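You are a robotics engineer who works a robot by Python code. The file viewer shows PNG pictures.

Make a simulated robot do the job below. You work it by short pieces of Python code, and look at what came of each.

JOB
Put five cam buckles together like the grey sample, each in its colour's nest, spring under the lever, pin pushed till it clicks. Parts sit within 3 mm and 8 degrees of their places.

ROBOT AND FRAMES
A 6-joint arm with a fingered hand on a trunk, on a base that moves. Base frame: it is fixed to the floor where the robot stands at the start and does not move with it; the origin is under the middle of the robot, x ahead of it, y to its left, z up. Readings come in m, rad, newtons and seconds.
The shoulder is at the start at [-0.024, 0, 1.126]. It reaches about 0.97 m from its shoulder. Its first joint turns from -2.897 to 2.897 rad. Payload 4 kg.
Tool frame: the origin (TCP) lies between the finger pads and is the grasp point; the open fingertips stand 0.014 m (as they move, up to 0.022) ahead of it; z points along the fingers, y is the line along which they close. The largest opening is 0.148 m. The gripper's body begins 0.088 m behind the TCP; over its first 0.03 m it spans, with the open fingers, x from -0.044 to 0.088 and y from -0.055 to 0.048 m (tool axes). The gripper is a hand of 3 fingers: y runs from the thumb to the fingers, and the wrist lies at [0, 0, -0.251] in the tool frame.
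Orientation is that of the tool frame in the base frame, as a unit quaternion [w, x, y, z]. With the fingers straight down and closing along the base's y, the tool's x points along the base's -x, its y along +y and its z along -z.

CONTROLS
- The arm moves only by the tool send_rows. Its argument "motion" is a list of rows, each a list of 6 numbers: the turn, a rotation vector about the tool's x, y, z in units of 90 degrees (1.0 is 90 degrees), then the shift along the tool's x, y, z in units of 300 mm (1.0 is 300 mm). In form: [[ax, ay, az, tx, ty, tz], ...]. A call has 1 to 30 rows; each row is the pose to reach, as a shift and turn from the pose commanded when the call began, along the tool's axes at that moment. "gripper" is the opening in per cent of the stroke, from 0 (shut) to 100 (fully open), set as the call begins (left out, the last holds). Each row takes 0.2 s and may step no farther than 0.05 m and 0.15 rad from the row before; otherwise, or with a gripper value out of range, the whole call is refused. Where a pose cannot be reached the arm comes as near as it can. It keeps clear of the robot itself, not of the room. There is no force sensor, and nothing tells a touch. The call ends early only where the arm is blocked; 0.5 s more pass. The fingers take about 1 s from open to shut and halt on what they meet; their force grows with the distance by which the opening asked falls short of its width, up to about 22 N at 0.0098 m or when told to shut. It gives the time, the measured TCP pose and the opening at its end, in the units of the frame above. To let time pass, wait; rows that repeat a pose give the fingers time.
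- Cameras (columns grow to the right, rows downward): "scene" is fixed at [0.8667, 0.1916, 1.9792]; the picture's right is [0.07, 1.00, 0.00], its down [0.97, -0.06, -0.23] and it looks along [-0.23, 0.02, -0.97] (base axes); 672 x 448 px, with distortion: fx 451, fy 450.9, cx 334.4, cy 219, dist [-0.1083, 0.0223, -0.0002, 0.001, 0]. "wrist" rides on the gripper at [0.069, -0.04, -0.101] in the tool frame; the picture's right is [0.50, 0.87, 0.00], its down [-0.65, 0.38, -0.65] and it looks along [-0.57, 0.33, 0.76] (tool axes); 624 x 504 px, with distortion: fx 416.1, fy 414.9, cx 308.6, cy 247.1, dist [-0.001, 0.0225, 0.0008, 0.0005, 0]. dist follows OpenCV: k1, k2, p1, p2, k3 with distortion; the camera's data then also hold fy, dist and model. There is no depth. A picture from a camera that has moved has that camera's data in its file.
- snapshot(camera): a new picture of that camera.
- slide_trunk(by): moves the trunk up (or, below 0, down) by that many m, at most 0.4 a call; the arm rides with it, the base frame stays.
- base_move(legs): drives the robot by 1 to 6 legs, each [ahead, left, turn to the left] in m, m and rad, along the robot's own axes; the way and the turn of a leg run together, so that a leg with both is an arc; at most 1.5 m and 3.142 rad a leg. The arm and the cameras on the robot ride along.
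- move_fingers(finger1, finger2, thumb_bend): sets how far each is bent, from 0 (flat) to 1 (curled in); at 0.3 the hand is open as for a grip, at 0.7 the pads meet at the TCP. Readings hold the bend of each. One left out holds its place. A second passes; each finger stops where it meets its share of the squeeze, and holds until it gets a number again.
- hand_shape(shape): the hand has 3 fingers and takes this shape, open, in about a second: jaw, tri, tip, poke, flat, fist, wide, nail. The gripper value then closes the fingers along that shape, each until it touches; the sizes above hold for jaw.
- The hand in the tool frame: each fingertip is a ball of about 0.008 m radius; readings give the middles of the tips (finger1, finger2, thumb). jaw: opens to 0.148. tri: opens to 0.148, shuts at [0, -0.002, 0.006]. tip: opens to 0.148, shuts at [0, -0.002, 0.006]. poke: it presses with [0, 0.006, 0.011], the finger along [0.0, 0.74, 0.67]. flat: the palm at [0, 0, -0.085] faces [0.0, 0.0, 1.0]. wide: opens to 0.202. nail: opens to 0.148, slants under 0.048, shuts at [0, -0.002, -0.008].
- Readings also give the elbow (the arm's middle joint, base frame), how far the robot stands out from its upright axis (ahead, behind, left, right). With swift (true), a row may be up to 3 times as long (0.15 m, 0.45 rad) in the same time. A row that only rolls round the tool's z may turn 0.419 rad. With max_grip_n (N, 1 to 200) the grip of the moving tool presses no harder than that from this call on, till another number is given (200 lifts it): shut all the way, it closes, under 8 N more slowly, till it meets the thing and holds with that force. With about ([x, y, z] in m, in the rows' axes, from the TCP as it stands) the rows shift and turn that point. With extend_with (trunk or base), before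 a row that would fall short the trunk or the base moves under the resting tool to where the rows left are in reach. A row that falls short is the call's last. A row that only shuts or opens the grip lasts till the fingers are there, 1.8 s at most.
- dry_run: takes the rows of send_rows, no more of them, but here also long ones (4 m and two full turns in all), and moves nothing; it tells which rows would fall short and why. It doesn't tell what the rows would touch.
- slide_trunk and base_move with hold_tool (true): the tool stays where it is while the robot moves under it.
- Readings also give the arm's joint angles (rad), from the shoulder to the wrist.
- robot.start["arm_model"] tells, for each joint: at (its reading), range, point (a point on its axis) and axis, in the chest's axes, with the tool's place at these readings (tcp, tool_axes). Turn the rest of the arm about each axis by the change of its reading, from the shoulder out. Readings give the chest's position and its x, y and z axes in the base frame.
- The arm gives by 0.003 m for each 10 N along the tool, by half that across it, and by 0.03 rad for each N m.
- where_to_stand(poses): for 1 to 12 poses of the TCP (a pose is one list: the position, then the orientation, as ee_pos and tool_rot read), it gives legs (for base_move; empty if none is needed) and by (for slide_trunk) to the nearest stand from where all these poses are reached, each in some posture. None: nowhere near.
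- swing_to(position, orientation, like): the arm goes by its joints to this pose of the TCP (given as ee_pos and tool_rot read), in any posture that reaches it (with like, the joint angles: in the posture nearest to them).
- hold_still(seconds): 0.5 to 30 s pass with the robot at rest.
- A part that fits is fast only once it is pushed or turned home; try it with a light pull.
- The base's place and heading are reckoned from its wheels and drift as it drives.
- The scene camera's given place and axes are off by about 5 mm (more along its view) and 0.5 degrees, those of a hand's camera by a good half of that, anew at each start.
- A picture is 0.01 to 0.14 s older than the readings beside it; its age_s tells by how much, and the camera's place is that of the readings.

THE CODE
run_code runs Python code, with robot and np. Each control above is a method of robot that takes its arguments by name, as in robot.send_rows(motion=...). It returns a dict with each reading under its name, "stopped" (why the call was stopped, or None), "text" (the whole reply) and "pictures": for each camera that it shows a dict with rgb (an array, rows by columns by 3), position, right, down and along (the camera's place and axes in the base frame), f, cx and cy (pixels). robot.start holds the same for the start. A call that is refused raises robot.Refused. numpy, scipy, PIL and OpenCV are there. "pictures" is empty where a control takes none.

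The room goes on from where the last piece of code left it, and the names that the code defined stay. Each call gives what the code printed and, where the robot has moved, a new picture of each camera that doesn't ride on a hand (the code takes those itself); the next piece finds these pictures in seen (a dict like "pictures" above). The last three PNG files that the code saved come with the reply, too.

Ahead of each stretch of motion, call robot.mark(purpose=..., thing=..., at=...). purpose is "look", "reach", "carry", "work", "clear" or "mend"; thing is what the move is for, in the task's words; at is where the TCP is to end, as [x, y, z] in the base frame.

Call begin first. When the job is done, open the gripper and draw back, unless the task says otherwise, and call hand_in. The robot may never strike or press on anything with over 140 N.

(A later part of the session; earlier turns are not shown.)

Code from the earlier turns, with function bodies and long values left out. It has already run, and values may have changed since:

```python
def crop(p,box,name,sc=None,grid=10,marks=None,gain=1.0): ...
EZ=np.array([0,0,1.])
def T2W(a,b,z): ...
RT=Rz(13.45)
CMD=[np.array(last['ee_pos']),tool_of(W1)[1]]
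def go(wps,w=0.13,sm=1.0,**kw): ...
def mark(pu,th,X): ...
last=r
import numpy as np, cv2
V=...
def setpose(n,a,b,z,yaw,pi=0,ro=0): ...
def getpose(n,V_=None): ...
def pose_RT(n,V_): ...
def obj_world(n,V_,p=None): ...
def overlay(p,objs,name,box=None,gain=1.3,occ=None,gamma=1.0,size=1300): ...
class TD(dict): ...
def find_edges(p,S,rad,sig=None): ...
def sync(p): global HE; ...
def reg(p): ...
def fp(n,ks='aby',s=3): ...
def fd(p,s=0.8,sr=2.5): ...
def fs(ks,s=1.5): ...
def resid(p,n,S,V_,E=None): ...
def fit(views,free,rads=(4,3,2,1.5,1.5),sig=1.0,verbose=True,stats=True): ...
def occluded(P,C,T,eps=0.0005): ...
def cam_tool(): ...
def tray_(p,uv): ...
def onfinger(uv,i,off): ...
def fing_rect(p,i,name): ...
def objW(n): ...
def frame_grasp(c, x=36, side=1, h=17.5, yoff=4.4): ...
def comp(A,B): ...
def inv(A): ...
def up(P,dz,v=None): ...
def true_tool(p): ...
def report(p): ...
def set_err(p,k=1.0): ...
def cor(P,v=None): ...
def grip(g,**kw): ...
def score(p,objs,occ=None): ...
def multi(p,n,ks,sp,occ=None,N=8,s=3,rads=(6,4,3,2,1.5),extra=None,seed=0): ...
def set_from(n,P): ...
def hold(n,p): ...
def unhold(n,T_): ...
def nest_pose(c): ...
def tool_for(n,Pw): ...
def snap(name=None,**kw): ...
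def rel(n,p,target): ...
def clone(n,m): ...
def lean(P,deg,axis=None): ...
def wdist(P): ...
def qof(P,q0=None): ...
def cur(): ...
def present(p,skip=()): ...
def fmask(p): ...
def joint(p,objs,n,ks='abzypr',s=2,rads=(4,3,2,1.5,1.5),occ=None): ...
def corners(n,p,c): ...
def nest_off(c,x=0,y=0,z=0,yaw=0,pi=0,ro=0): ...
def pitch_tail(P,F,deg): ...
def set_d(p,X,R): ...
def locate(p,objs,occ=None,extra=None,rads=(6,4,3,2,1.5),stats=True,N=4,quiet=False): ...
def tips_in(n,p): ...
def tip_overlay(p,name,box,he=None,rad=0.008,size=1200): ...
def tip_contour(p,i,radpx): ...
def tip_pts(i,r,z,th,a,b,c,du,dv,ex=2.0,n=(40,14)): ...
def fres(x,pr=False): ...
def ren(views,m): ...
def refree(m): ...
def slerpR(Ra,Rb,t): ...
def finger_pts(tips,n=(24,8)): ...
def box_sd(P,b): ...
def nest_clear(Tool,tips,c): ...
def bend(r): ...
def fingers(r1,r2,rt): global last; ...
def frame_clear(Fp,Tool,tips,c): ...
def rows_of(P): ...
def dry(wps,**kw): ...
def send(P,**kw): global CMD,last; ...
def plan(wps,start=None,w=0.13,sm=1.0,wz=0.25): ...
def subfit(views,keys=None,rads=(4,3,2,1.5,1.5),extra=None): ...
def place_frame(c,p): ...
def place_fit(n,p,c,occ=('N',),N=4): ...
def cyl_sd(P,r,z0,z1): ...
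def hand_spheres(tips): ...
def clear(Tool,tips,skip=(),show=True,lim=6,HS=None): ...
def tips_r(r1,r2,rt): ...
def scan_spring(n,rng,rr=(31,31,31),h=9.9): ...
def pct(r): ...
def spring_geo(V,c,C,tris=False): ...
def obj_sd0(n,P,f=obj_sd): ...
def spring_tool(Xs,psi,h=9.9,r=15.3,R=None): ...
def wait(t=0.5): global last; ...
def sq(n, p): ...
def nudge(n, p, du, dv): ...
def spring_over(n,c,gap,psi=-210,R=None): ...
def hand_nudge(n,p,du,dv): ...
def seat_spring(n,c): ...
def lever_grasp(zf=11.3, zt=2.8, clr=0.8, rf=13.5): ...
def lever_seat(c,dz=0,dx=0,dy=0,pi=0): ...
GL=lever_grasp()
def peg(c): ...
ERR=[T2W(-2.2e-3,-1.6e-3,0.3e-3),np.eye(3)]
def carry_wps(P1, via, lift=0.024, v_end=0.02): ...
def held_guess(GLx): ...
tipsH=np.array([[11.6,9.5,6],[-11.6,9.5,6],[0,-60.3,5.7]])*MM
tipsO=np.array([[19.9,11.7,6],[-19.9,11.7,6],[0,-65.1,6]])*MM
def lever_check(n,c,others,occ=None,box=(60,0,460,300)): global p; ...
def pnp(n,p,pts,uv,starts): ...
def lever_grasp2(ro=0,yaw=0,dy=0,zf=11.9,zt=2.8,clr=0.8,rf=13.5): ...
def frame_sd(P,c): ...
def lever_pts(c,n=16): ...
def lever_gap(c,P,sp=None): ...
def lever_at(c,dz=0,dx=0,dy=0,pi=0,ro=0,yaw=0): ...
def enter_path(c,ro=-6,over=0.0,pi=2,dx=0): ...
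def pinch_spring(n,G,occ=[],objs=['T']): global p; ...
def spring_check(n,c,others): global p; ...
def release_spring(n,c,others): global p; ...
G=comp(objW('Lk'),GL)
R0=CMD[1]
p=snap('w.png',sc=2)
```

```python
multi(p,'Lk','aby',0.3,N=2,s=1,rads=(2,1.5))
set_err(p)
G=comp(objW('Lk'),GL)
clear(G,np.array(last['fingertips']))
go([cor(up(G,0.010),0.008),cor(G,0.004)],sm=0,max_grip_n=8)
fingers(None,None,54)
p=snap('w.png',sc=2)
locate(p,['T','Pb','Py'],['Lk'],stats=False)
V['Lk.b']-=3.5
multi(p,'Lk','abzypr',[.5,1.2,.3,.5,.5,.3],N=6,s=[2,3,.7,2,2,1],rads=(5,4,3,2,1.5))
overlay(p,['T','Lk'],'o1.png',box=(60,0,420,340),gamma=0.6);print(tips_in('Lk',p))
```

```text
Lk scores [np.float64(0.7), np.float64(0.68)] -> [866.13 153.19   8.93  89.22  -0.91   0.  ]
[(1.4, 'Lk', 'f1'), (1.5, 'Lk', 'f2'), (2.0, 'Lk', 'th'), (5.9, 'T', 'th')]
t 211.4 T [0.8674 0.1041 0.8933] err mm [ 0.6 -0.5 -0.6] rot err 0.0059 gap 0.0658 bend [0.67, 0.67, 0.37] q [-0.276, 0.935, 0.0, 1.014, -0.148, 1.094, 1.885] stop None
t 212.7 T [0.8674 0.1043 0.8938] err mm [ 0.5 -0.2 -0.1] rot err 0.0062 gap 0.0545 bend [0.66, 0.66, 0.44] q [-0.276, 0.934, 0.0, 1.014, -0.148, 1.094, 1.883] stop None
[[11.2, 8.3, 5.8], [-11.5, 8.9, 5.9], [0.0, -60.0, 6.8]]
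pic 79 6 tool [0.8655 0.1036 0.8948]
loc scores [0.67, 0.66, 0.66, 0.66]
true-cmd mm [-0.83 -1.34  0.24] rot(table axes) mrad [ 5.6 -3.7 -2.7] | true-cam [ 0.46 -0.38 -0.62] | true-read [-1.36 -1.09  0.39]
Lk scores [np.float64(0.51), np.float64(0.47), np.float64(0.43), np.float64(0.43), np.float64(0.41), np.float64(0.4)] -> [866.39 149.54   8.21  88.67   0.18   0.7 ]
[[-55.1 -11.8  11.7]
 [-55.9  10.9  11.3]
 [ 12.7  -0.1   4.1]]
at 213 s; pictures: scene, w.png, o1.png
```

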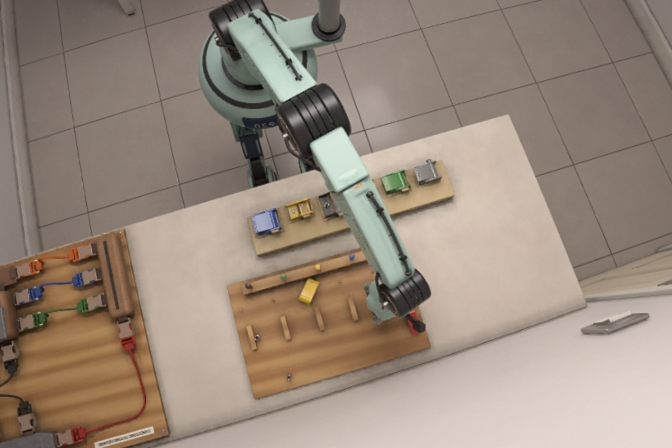

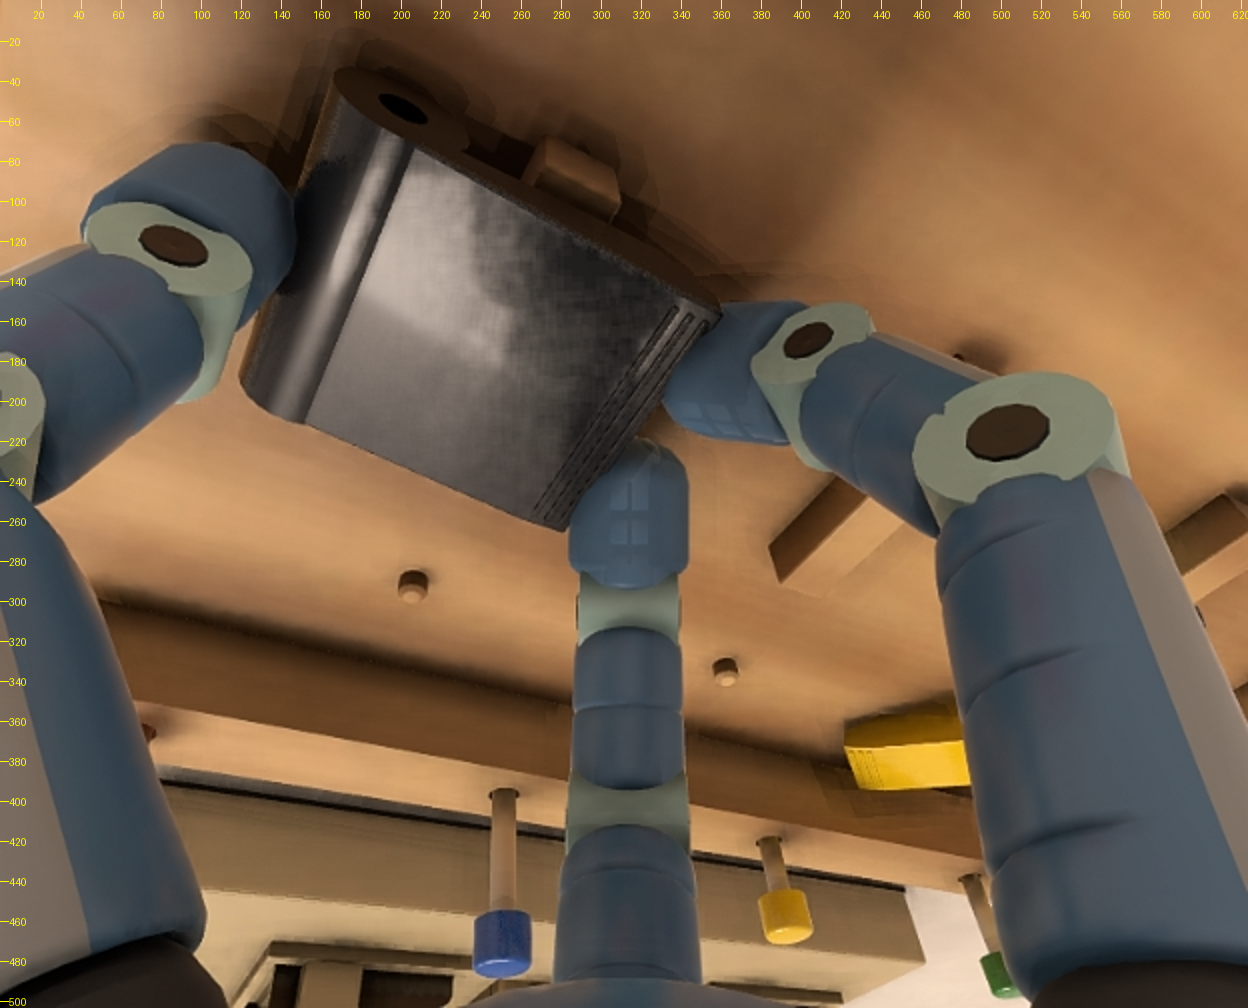

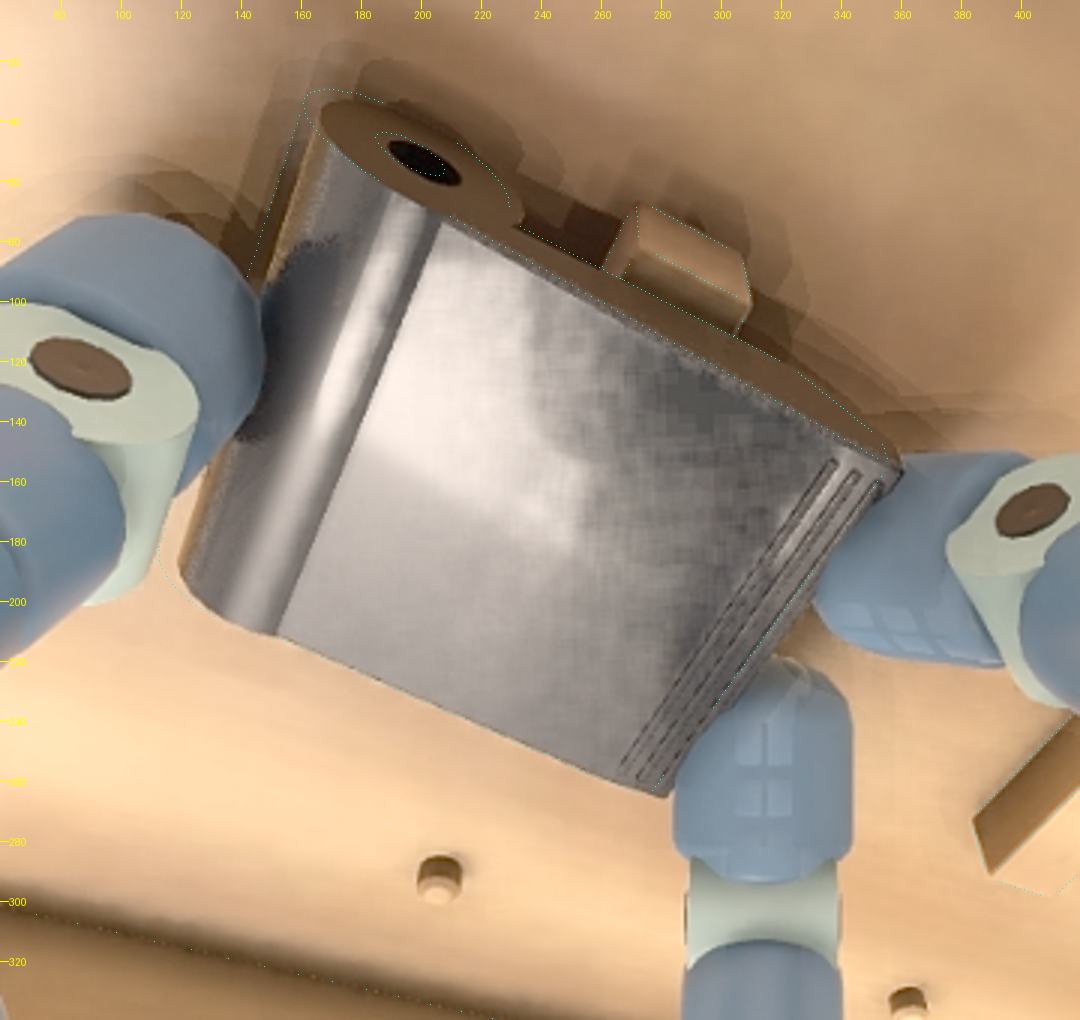

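```python
setpose('Lk',866.3,147.6,9.0,89.2,-0.5,0)
multi(p,'Lk','abzypr',[.3,.5,.3,.4,.4,.3],N=5,s=[2,2,.7,2,2,1],rads=(3,2,1.5))
print(tips_in('Lk',p));overlay(p,['Lk'],'o2.png',box=(60,0,420,340),gamma=0.6)
hold('Lk',p);print(getpose('Lk').round(2))
ERR[0],ERR[1]=[T2W(-1.9e-3,-1.0e-3,-0.6e-3),np.eye(3)]
Ls_=enter_path('k',-5)
S=cor(tool_for('Lk',up(Ls_[0],0.0012)))
mark('carry','black lever',tool_for('Lk',lever_seat('k',0.5,pi=2))[0])
go(carry_wps(S,[T2W(0.82,0.09,0.966),T2W(0.70,0.06,0.974),S[0]+EZ*0.018+T2W(0.012,0.003,0)],v_end=0.010))
lever_check('Lk','k',['Fy']);print(lever_gap('k',obj_world('Lk',V,p),'S3'),tips_in('Lk',p))
```

```text
Lk scores [np.float64(0.65), np.float64(0.65), np.float64(0.65), np.float64(0.64), np.float64(0.48)] -> [866.34 147.95   8.44  89.43   1.06   0.57]
[[-53.8 -11.2  10.6]
 [-54.3  11.5  10.2]
 [ 14.3  -0.3   4.1]]
[  -0.33  -46.1    12.    -90.26    4.48 -179.33]
t 216.2 T [0.6061 0.0372 0.9433] err mm [-0.4 -0.5 -2.2] rot err 0.0019 gap 0.0424 bend [0.69, 0.7, 0.45] q [-0.286, 0.215, 0.0, 2.251, -0.356, 0.501, 2.105] stop None
pic 80 6 tool [0.6044 0.0364 0.9453]
loc scores [0.64, 0.61, 0.53, 0.48]
true-cmd mm [-1.06 -0.42 -0.17] rot(table axes) mrad [ 1.2 -3.4  3.9] | true-cam [1.03 1.   0.01] | true-read [-0.62  0.1   2.  ]
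Lk scores [np.float64(0.17), np.float64(0.13), np.float64(0.13), np.float64(0.09)] -> [   0.24  -44.79   11.97  -89.65    4.24 -179.72]
Lk vs place: xyz mm [-0.71 -1.34 24.  ] yaw,pitch,roll [-0.41  2.12 -5.65]
{'wall+': 4.0, 'wall-': 7.4, 'floor': 27.0, 'rib': 18.6, 'spring': 21.6} [[-45.9 -11.8  11. ]
 [-46.7   9.5  10.1]
 [ 10.5   0.1   4.6]]
at 216 s; pictures: scene, o2.png, w.png, o1.png
```

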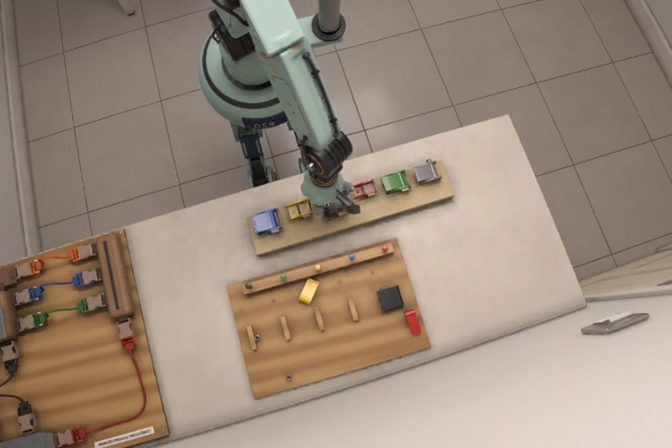

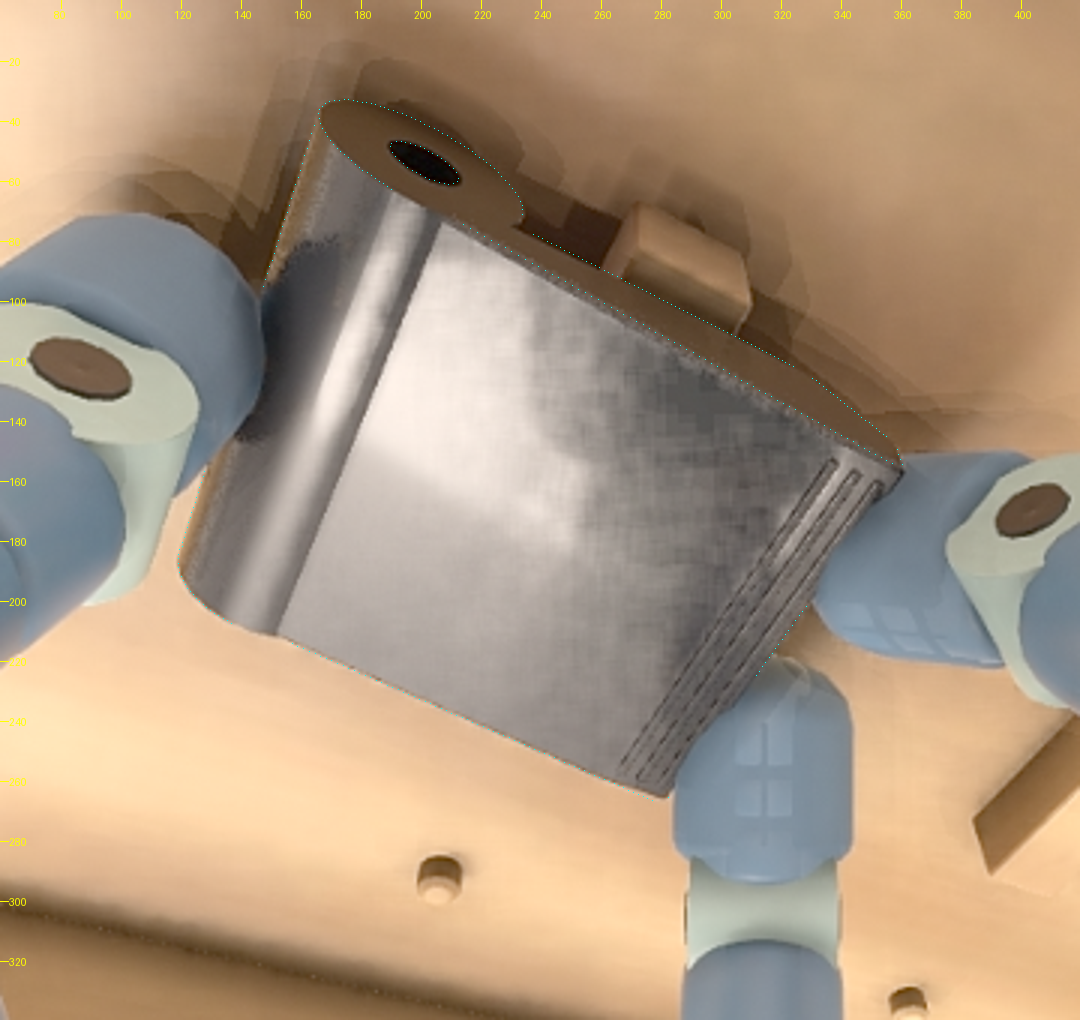

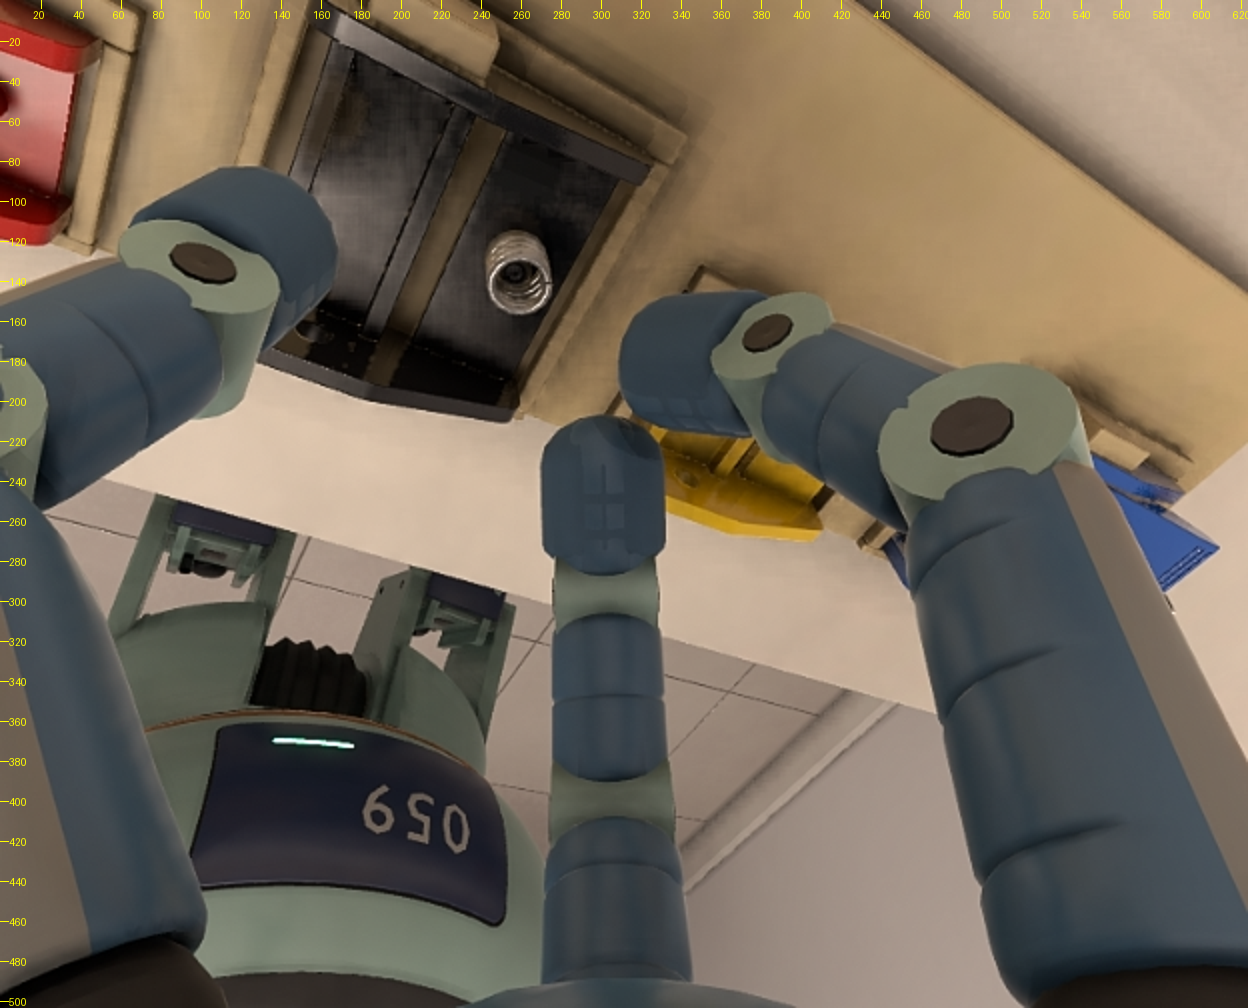

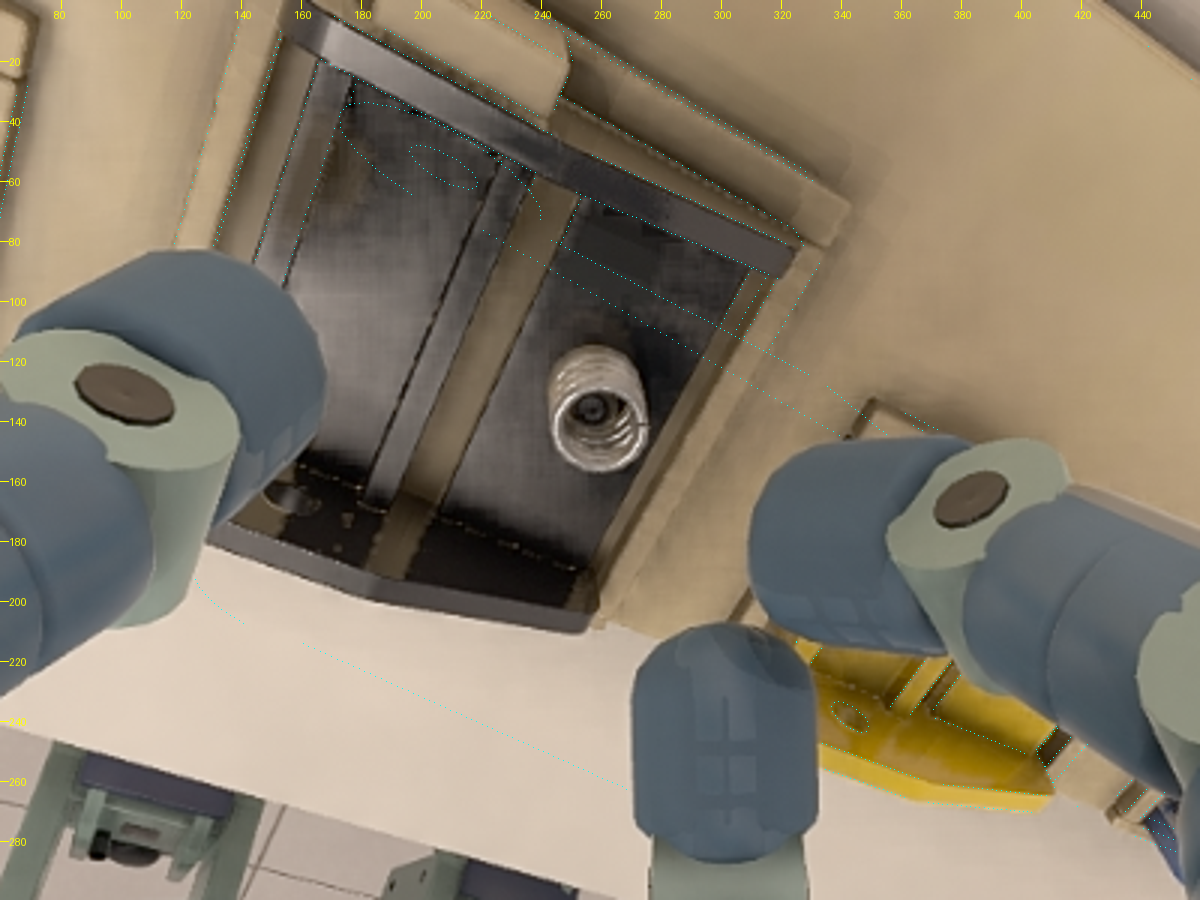

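```python
V.pop('Lk.held');V['Lk.on']='T';setpose('Lk',866.3,149.0,8.9,89.3,-0.5,0)
crop(seen['scene'],(360,270,440,350),'o2.png')
GL2=lever_grasp(zf=11.5,zt=1.0)
ERR[0],ERR[1]=[T2W(-1.2e-3,-1.6e-3,0.2e-3),np.eye(3)]
G=comp(objW('Lk'),GL2)
mark('mend','black lever',G[0])
fingers(13.5,13.5,68)
R0=CMD[1]
go([(T2W(0.68,0.06,0.972),slerpR(R0,G[1],0.3)),(T2W(0.80,0.09,0.966),slerpR(R0,G[1],0.8)),cor(up(G,0.026),0.025)],max_grip_n=30)
p=snap('w.png',sc=2)
locate(p,['T','Pb','Py'],['Lk'],stats=False)
multi(p,'Lk','abyp',[1,2,2,.5],N=8,s=3,rads=(6,4,3,2,1.5))
overlay(p,['T','Lk','Pb','Py'],'o1.png',box=(60,0,420,340),gamma=0.6)
```

```text
t 217.5 T [0.6061 0.0372 0.9432] err mm [-0.4 -0.5 -2.3] rot err 0.0034 gap 0.0611 bend [0.67, 0.67, 0.4] q [-0.286, 0.215, 0.0, 2.253, -0.356, 0.501, 2.105] stop None
[[11.5, 6.0, 6.2], [-11.1, 6.7, 5.9], [0.4, -69.3, 6.3]]
t 220.2 T [0.8659 0.0982 0.9198] err mm [-1.  -2.3 -0.3] rot err 0.0058 gap 0.0632 bend [0.67, 0.67, 0.39] q [-0.283, 0.899, 0.0, 1.011, -0.185, 1.141, 1.897] stop None
pic 81 6 tool [0.8638 0.0989 0.9203]
loc scores [0.68, 0.68, 0.68, 0.62]
true-cmd mm [-1.45 -2.25  0.09] rot(table axes) mrad [ 1.1 -5.1  3.7] | true-cam [ 1.62 -0.66 -0.16] | true-read [-0.45  0.01  0.39]
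Lk scores [np.float64(0.61), np.float64(0.44), np.float64(0.34), np.float64(0.33), np.float64(0.32), np.float64(0.32), np.float64(0.3), np.float64(0.23)] -> [866.43 152.37   8.9   88.91  -0.42   0.  ]
at 220 s; pictures: scene, o2.png, w.png, o1.png
```

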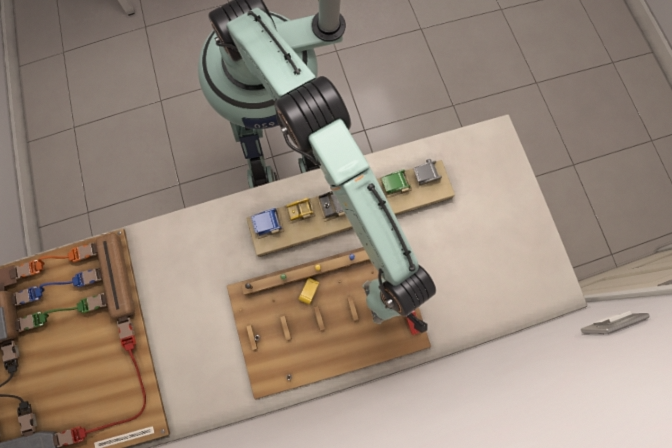

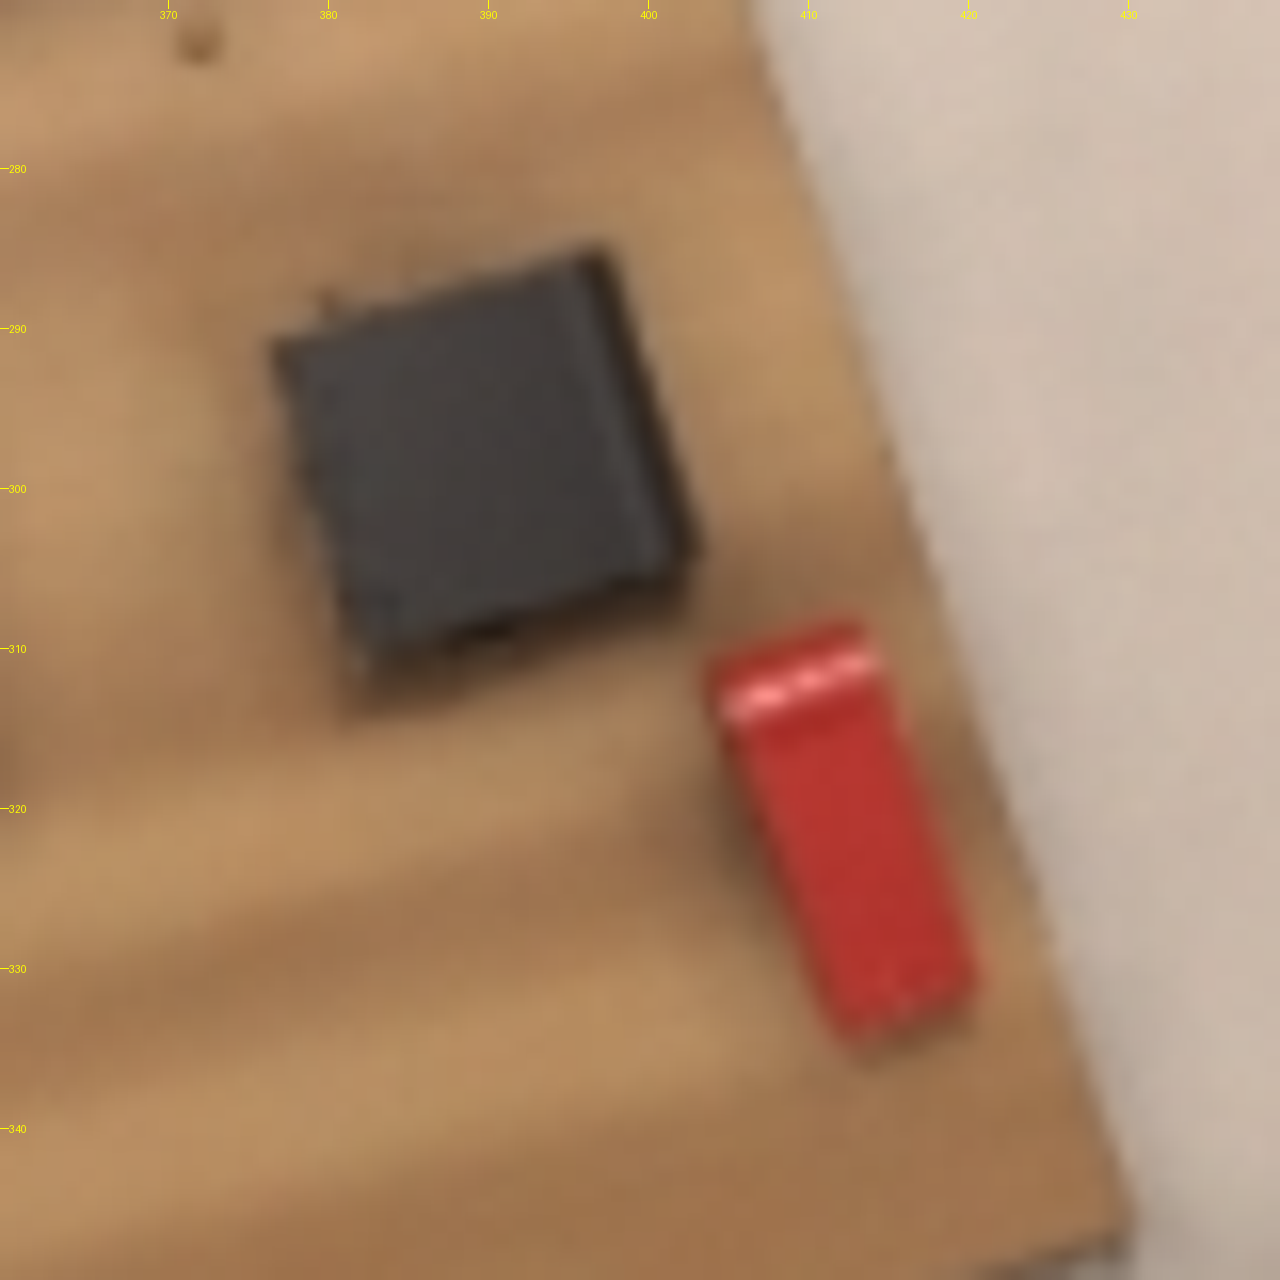

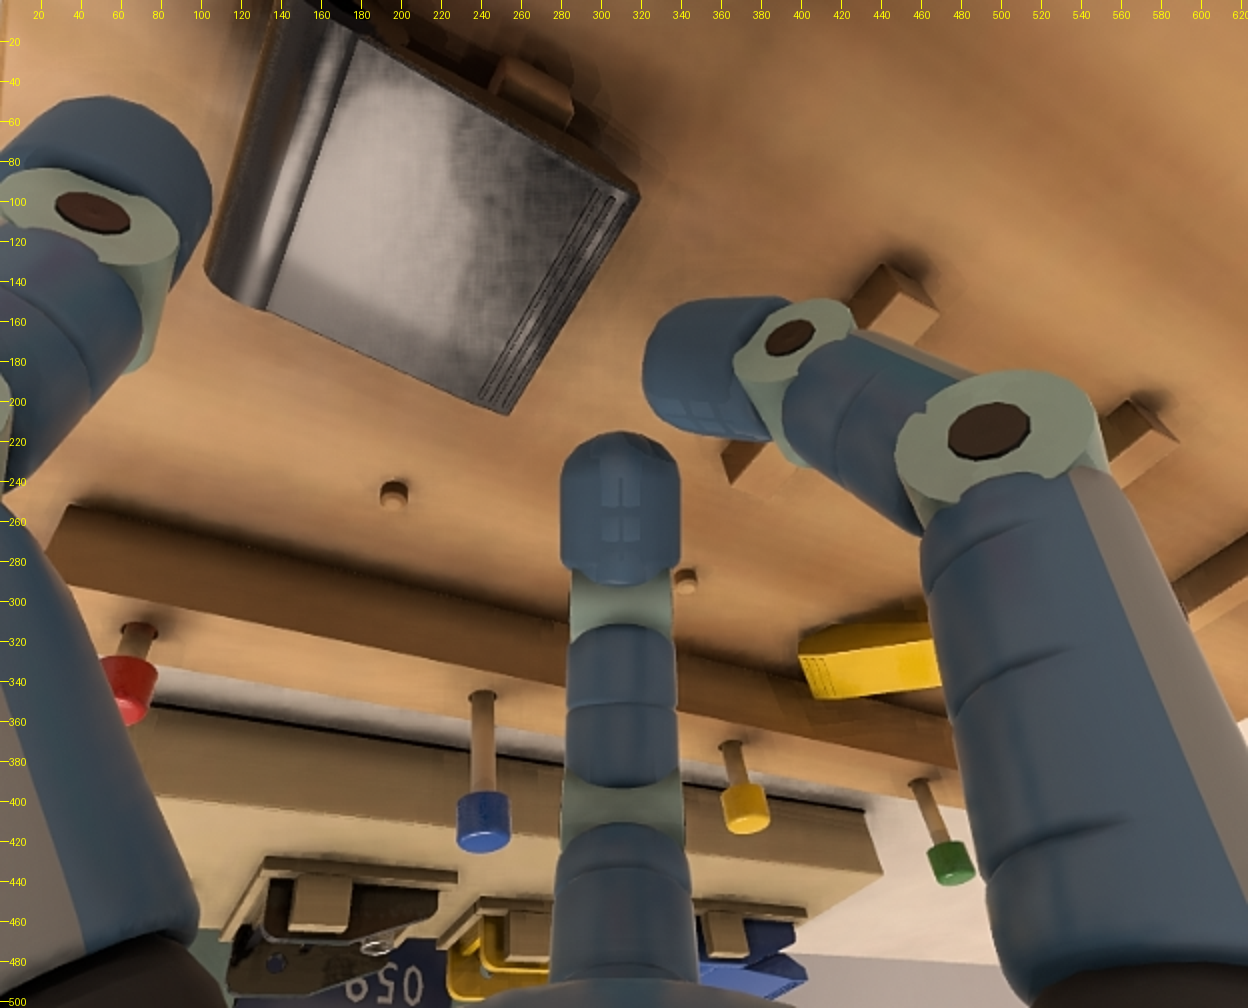

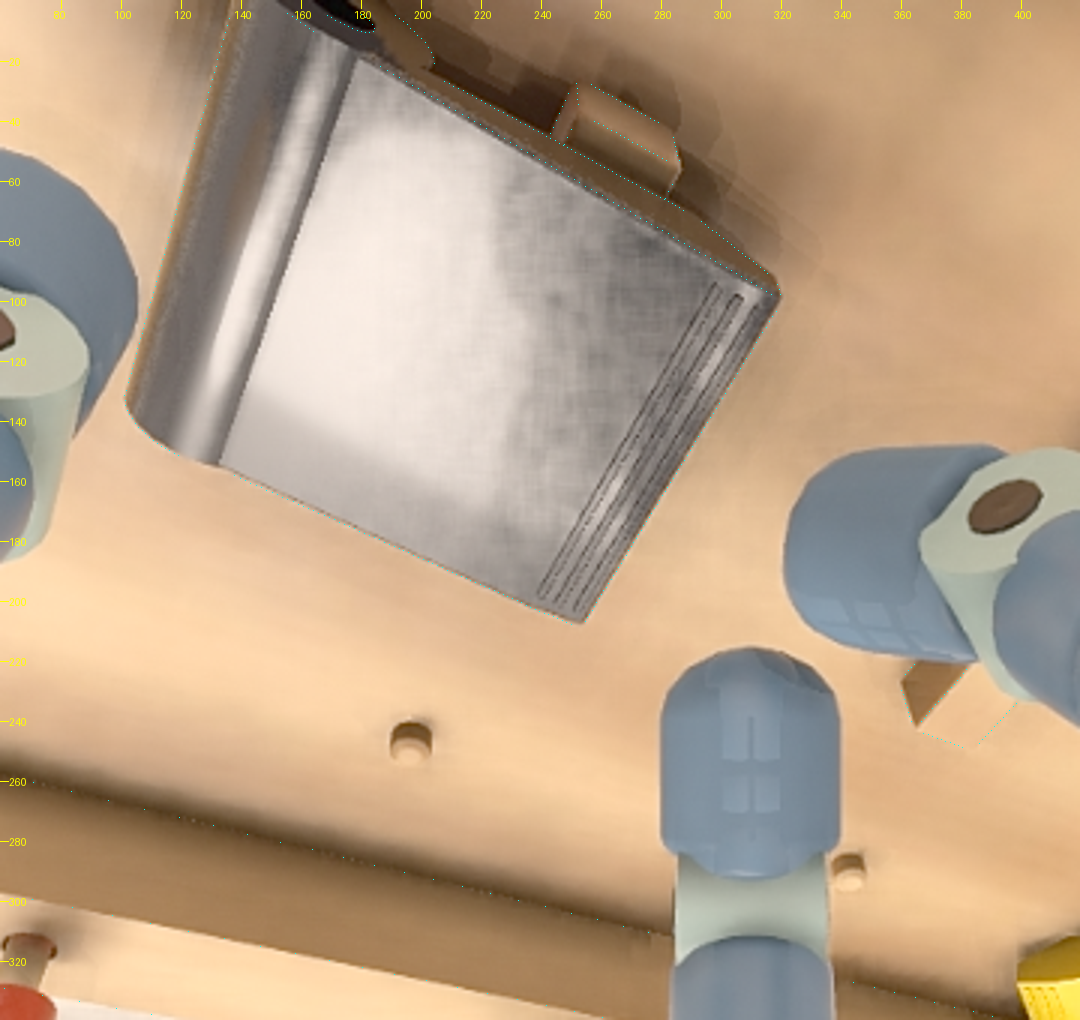

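```python
set_err(p)
GL2=lever_grasp(zf=11.5,zt=0.7)
G=comp(objW('Lk'),GL2)
clear(G,np.array(last['fingertips']))
go([cor(up(G,0.012),0.008),cor(G,0.004)],sm=0,max_grip_n=8)
fingers(None,None,54)
p=snap('w.png',sc=2)
locate(p,['T','Pb','Py'],['Lk'],stats=False)
V['Lk.b']-=4.8
multi(p,'Lk','abzypr',[.5,1.2,.3,.5,.5,.3],N=8,s=[2,3,.7,2,2,1],rads=(5,4,3,2,1.5))
overlay(p,['T','Lk'],'o1.png',box=(60,0,420,340),gamma=0.6);print(tips_in('Lk',p))
```

```text
[(0.1, 'Lk', 'f1'), (0.7, 'Lk', 'f2'), (3.3, 'Lk', 'th'), (3.4, 'T', 'th'), (5.5, 'Lk', 'f1k')]
t 221.6 T [0.8652 0.1031 0.8935] err mm [-1.7 -1.4 -0.8] rot err 0.0021 gap 0.0652 bend [0.67, 0.67, 0.38] q [-0.288, 0.951, 0.0, 0.983, -0.19, 1.131, 1.922] stop None
t 222.9 T [0.8652 0.1034 0.8931] err mm [-1.7 -1.1 -1.2] rot err 0.0021 gap 0.0558 bend [0.67, 0.66, 0.43] q [-0.288, 0.951, 0.0, 0.983, -0.19, 1.131, 1.922] stop None
[[12.5, 7.5, 6.1], [-11.5, 7.4, 7.2], [0.4, -62.3, 6.1]]
pic 82 6 tool [0.8654 0.1013 0.894 ]
loc scores [0.66, 0.66, 0.66, 0.66]
true-cmd mm [-0.84 -2.12 -0.01] rot(table axes) mrad [ 1.5 -1.7  0.3] | true-cam [0.71 1.07 0.28] | true-read [ 0.91 -1.01  1.14]
Lk scores [np.float64(0.66), np.float64(0.66), np.float64(0.66), np.float64(0.66), np.float64(0.66), np.float64(0.65), np.float64(0.64), np.float64(0.54)] -> [866.33 148.1    9.06  89.04  -0.11   0.17]
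[[-54.  -12.9  10.9]
 [-53.9  11.1   9.8]
 [ 15.1  -1.2   1.1]]
at 223 s; pictures: scene, w.png, o1.png
```

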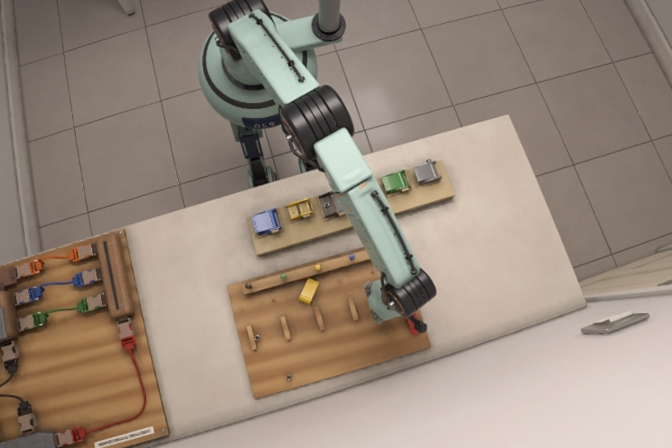

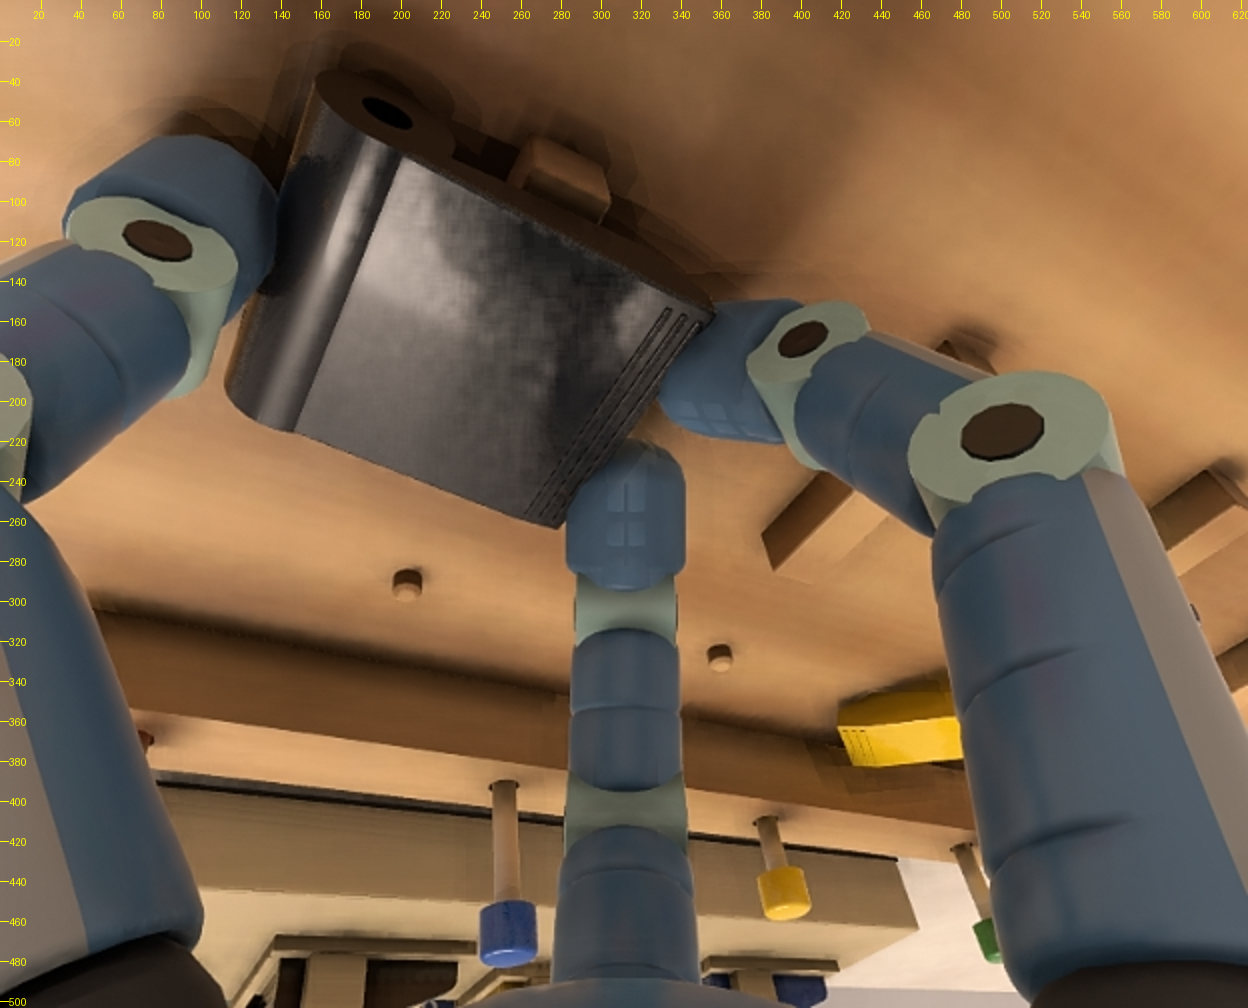

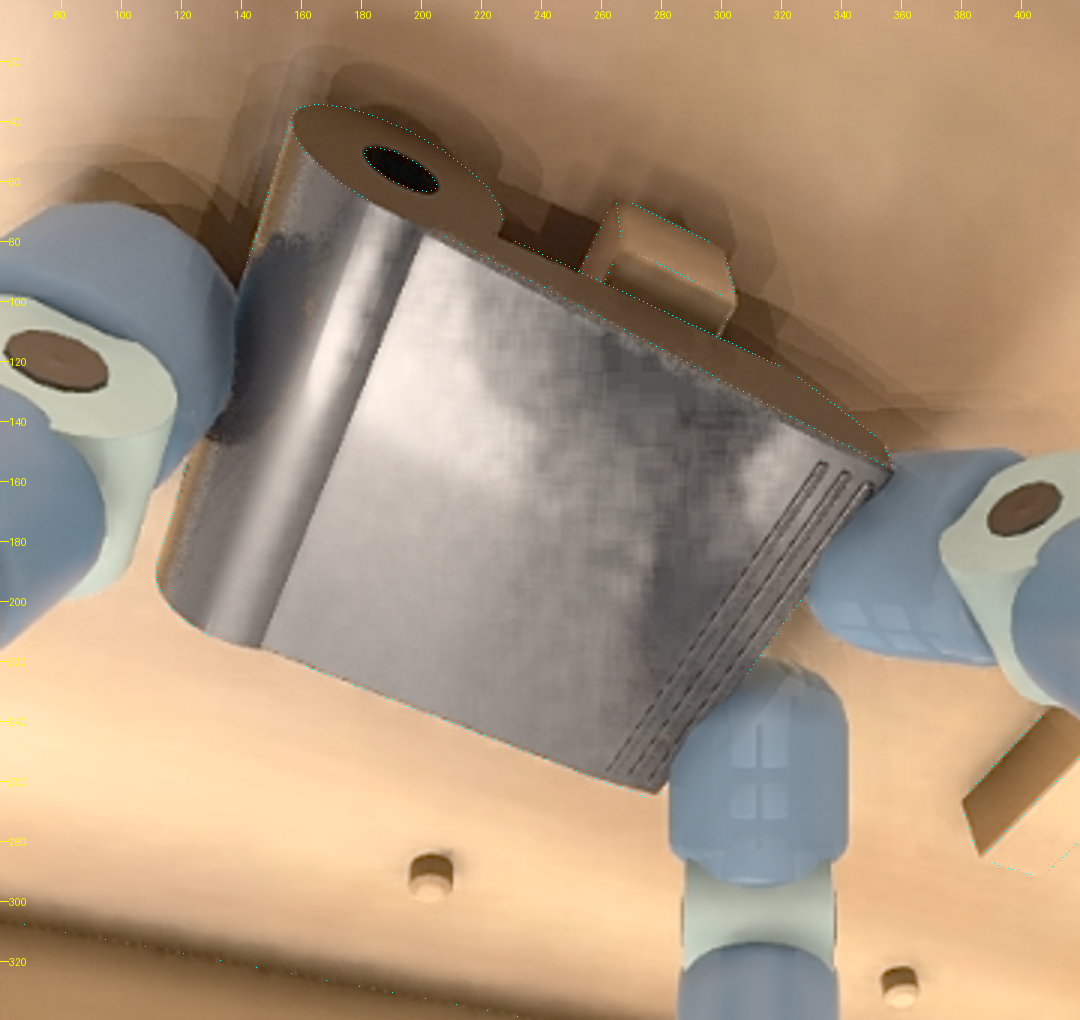

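```python
hold('Lk',p);print(getpose('Lk').round(2))
mark('carry','black lever',tool_for('Lk',lever_seat('k',0.5,pi=2))[0])
go([up(CMD,0.020,0.006)],sm=0)
p=snap('w.png',sc=2)
multi(p,'Lk','abzypr',[.3,.6,.3,.4,.4,.3],N=4,s=[1,2,1,1,1,1],rads=(4,3,2,1.5));print(tips_in('Lk',p))
ok=score(p,['Lk'],None)>0.5 and last['ee_pos'] is not None
if ok:
    ERR[0],ERR[1]=[T2W(-1.3e-3,-0.6e-3,-0.3e-3),np.eye(3)]
    Ls_=enter_path('k',-5)
    S=cor(tool_for('Lk',up(Ls_[0],0.0008)))
    R0=CMD[1]
    go([(T2W(0.835,0.095,0.966),slerpR(R0,S[1],0.2),0.03),(T2W(0.70,0.06,0.974),slerpR(R0,S[1],0.7)),(S[0]+EZ*0.018+T2W(0.012,0.003,0),S[1]),S+(0.01,)])
    lever_check('Lk','k',['Fy']);print(lever_gap('k',obj_world('Lk',V,p),'S3'),tips_in('Lk',p))
```

```text
[ -0.72 -47.45   9.32 -90.33   8.09 179.93]
t 224.1 T [0.8673 0.1041 0.9127] err mm [ 0.4 -0.4 -1.6] rot err 0.0021 gap 0.0557 bend [0.67, 0.67, 0.43] q [-0.29, 0.925, 0.0, 0.977, -0.188, 1.162, 1.916] stop None
pic 83 6 tool [0.866  0.1003 0.9145]
Lk scores [np.float64(0.64), np.float64(0.63), np.float64(0.62), np.float64(0.52)] -> [ -0.77 -47.58   9.42 -90.15   8.14 180.14]
[[-54.1 -13.1  11.1]
 [-54.1  10.9  10. ]
 [ 15.   -1.2   1.2]]
t 226.7 T [0.6043 0.0349 0.9439] err mm [-2.3 -1.8 -1.5] rot err 0.005 gap 0.0557 bend [0.67, 0.67, 0.43] q [-0.325, 0.229, 0.0, 2.243, -0.463, 0.548, 2.232] stop None
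pic 84 6 tool [0.6027 0.0351 0.9444]
loc scores [0.58, 0.56, 0.39, 0.39]
true-cmd mm [-2.74 -0.69 -0.7 ] rot(table axes) mrad [ 1.5 -4.9  2.7] | true-cam [1.08 0.82 0.26] | true-read [-0.47  1.06  0.76]
Lk scores [np.float64(0.76), np.float64(0.75), np.float64(0.75), np.float64(0.5)] -> [ -0.63 -47.7    9.39 -90.25   7.84 179.77]
Lk vs place: xyz mm [ 0.09  1.28 22.59] yaw,pitch,roll [ 0.21  2.23 -5.64]
{'wall+': 1.3, 'wall-': 6.1, 'floor': 26.0, 'rib': 17.5, 'spring': 21.5} [[-54.3 -12.9  10.7]
 [-54.2  11.1   9.7]
 [ 14.9  -1.1   1.3]]
at 227 s; pictures: scene, w.png, o1.png
```

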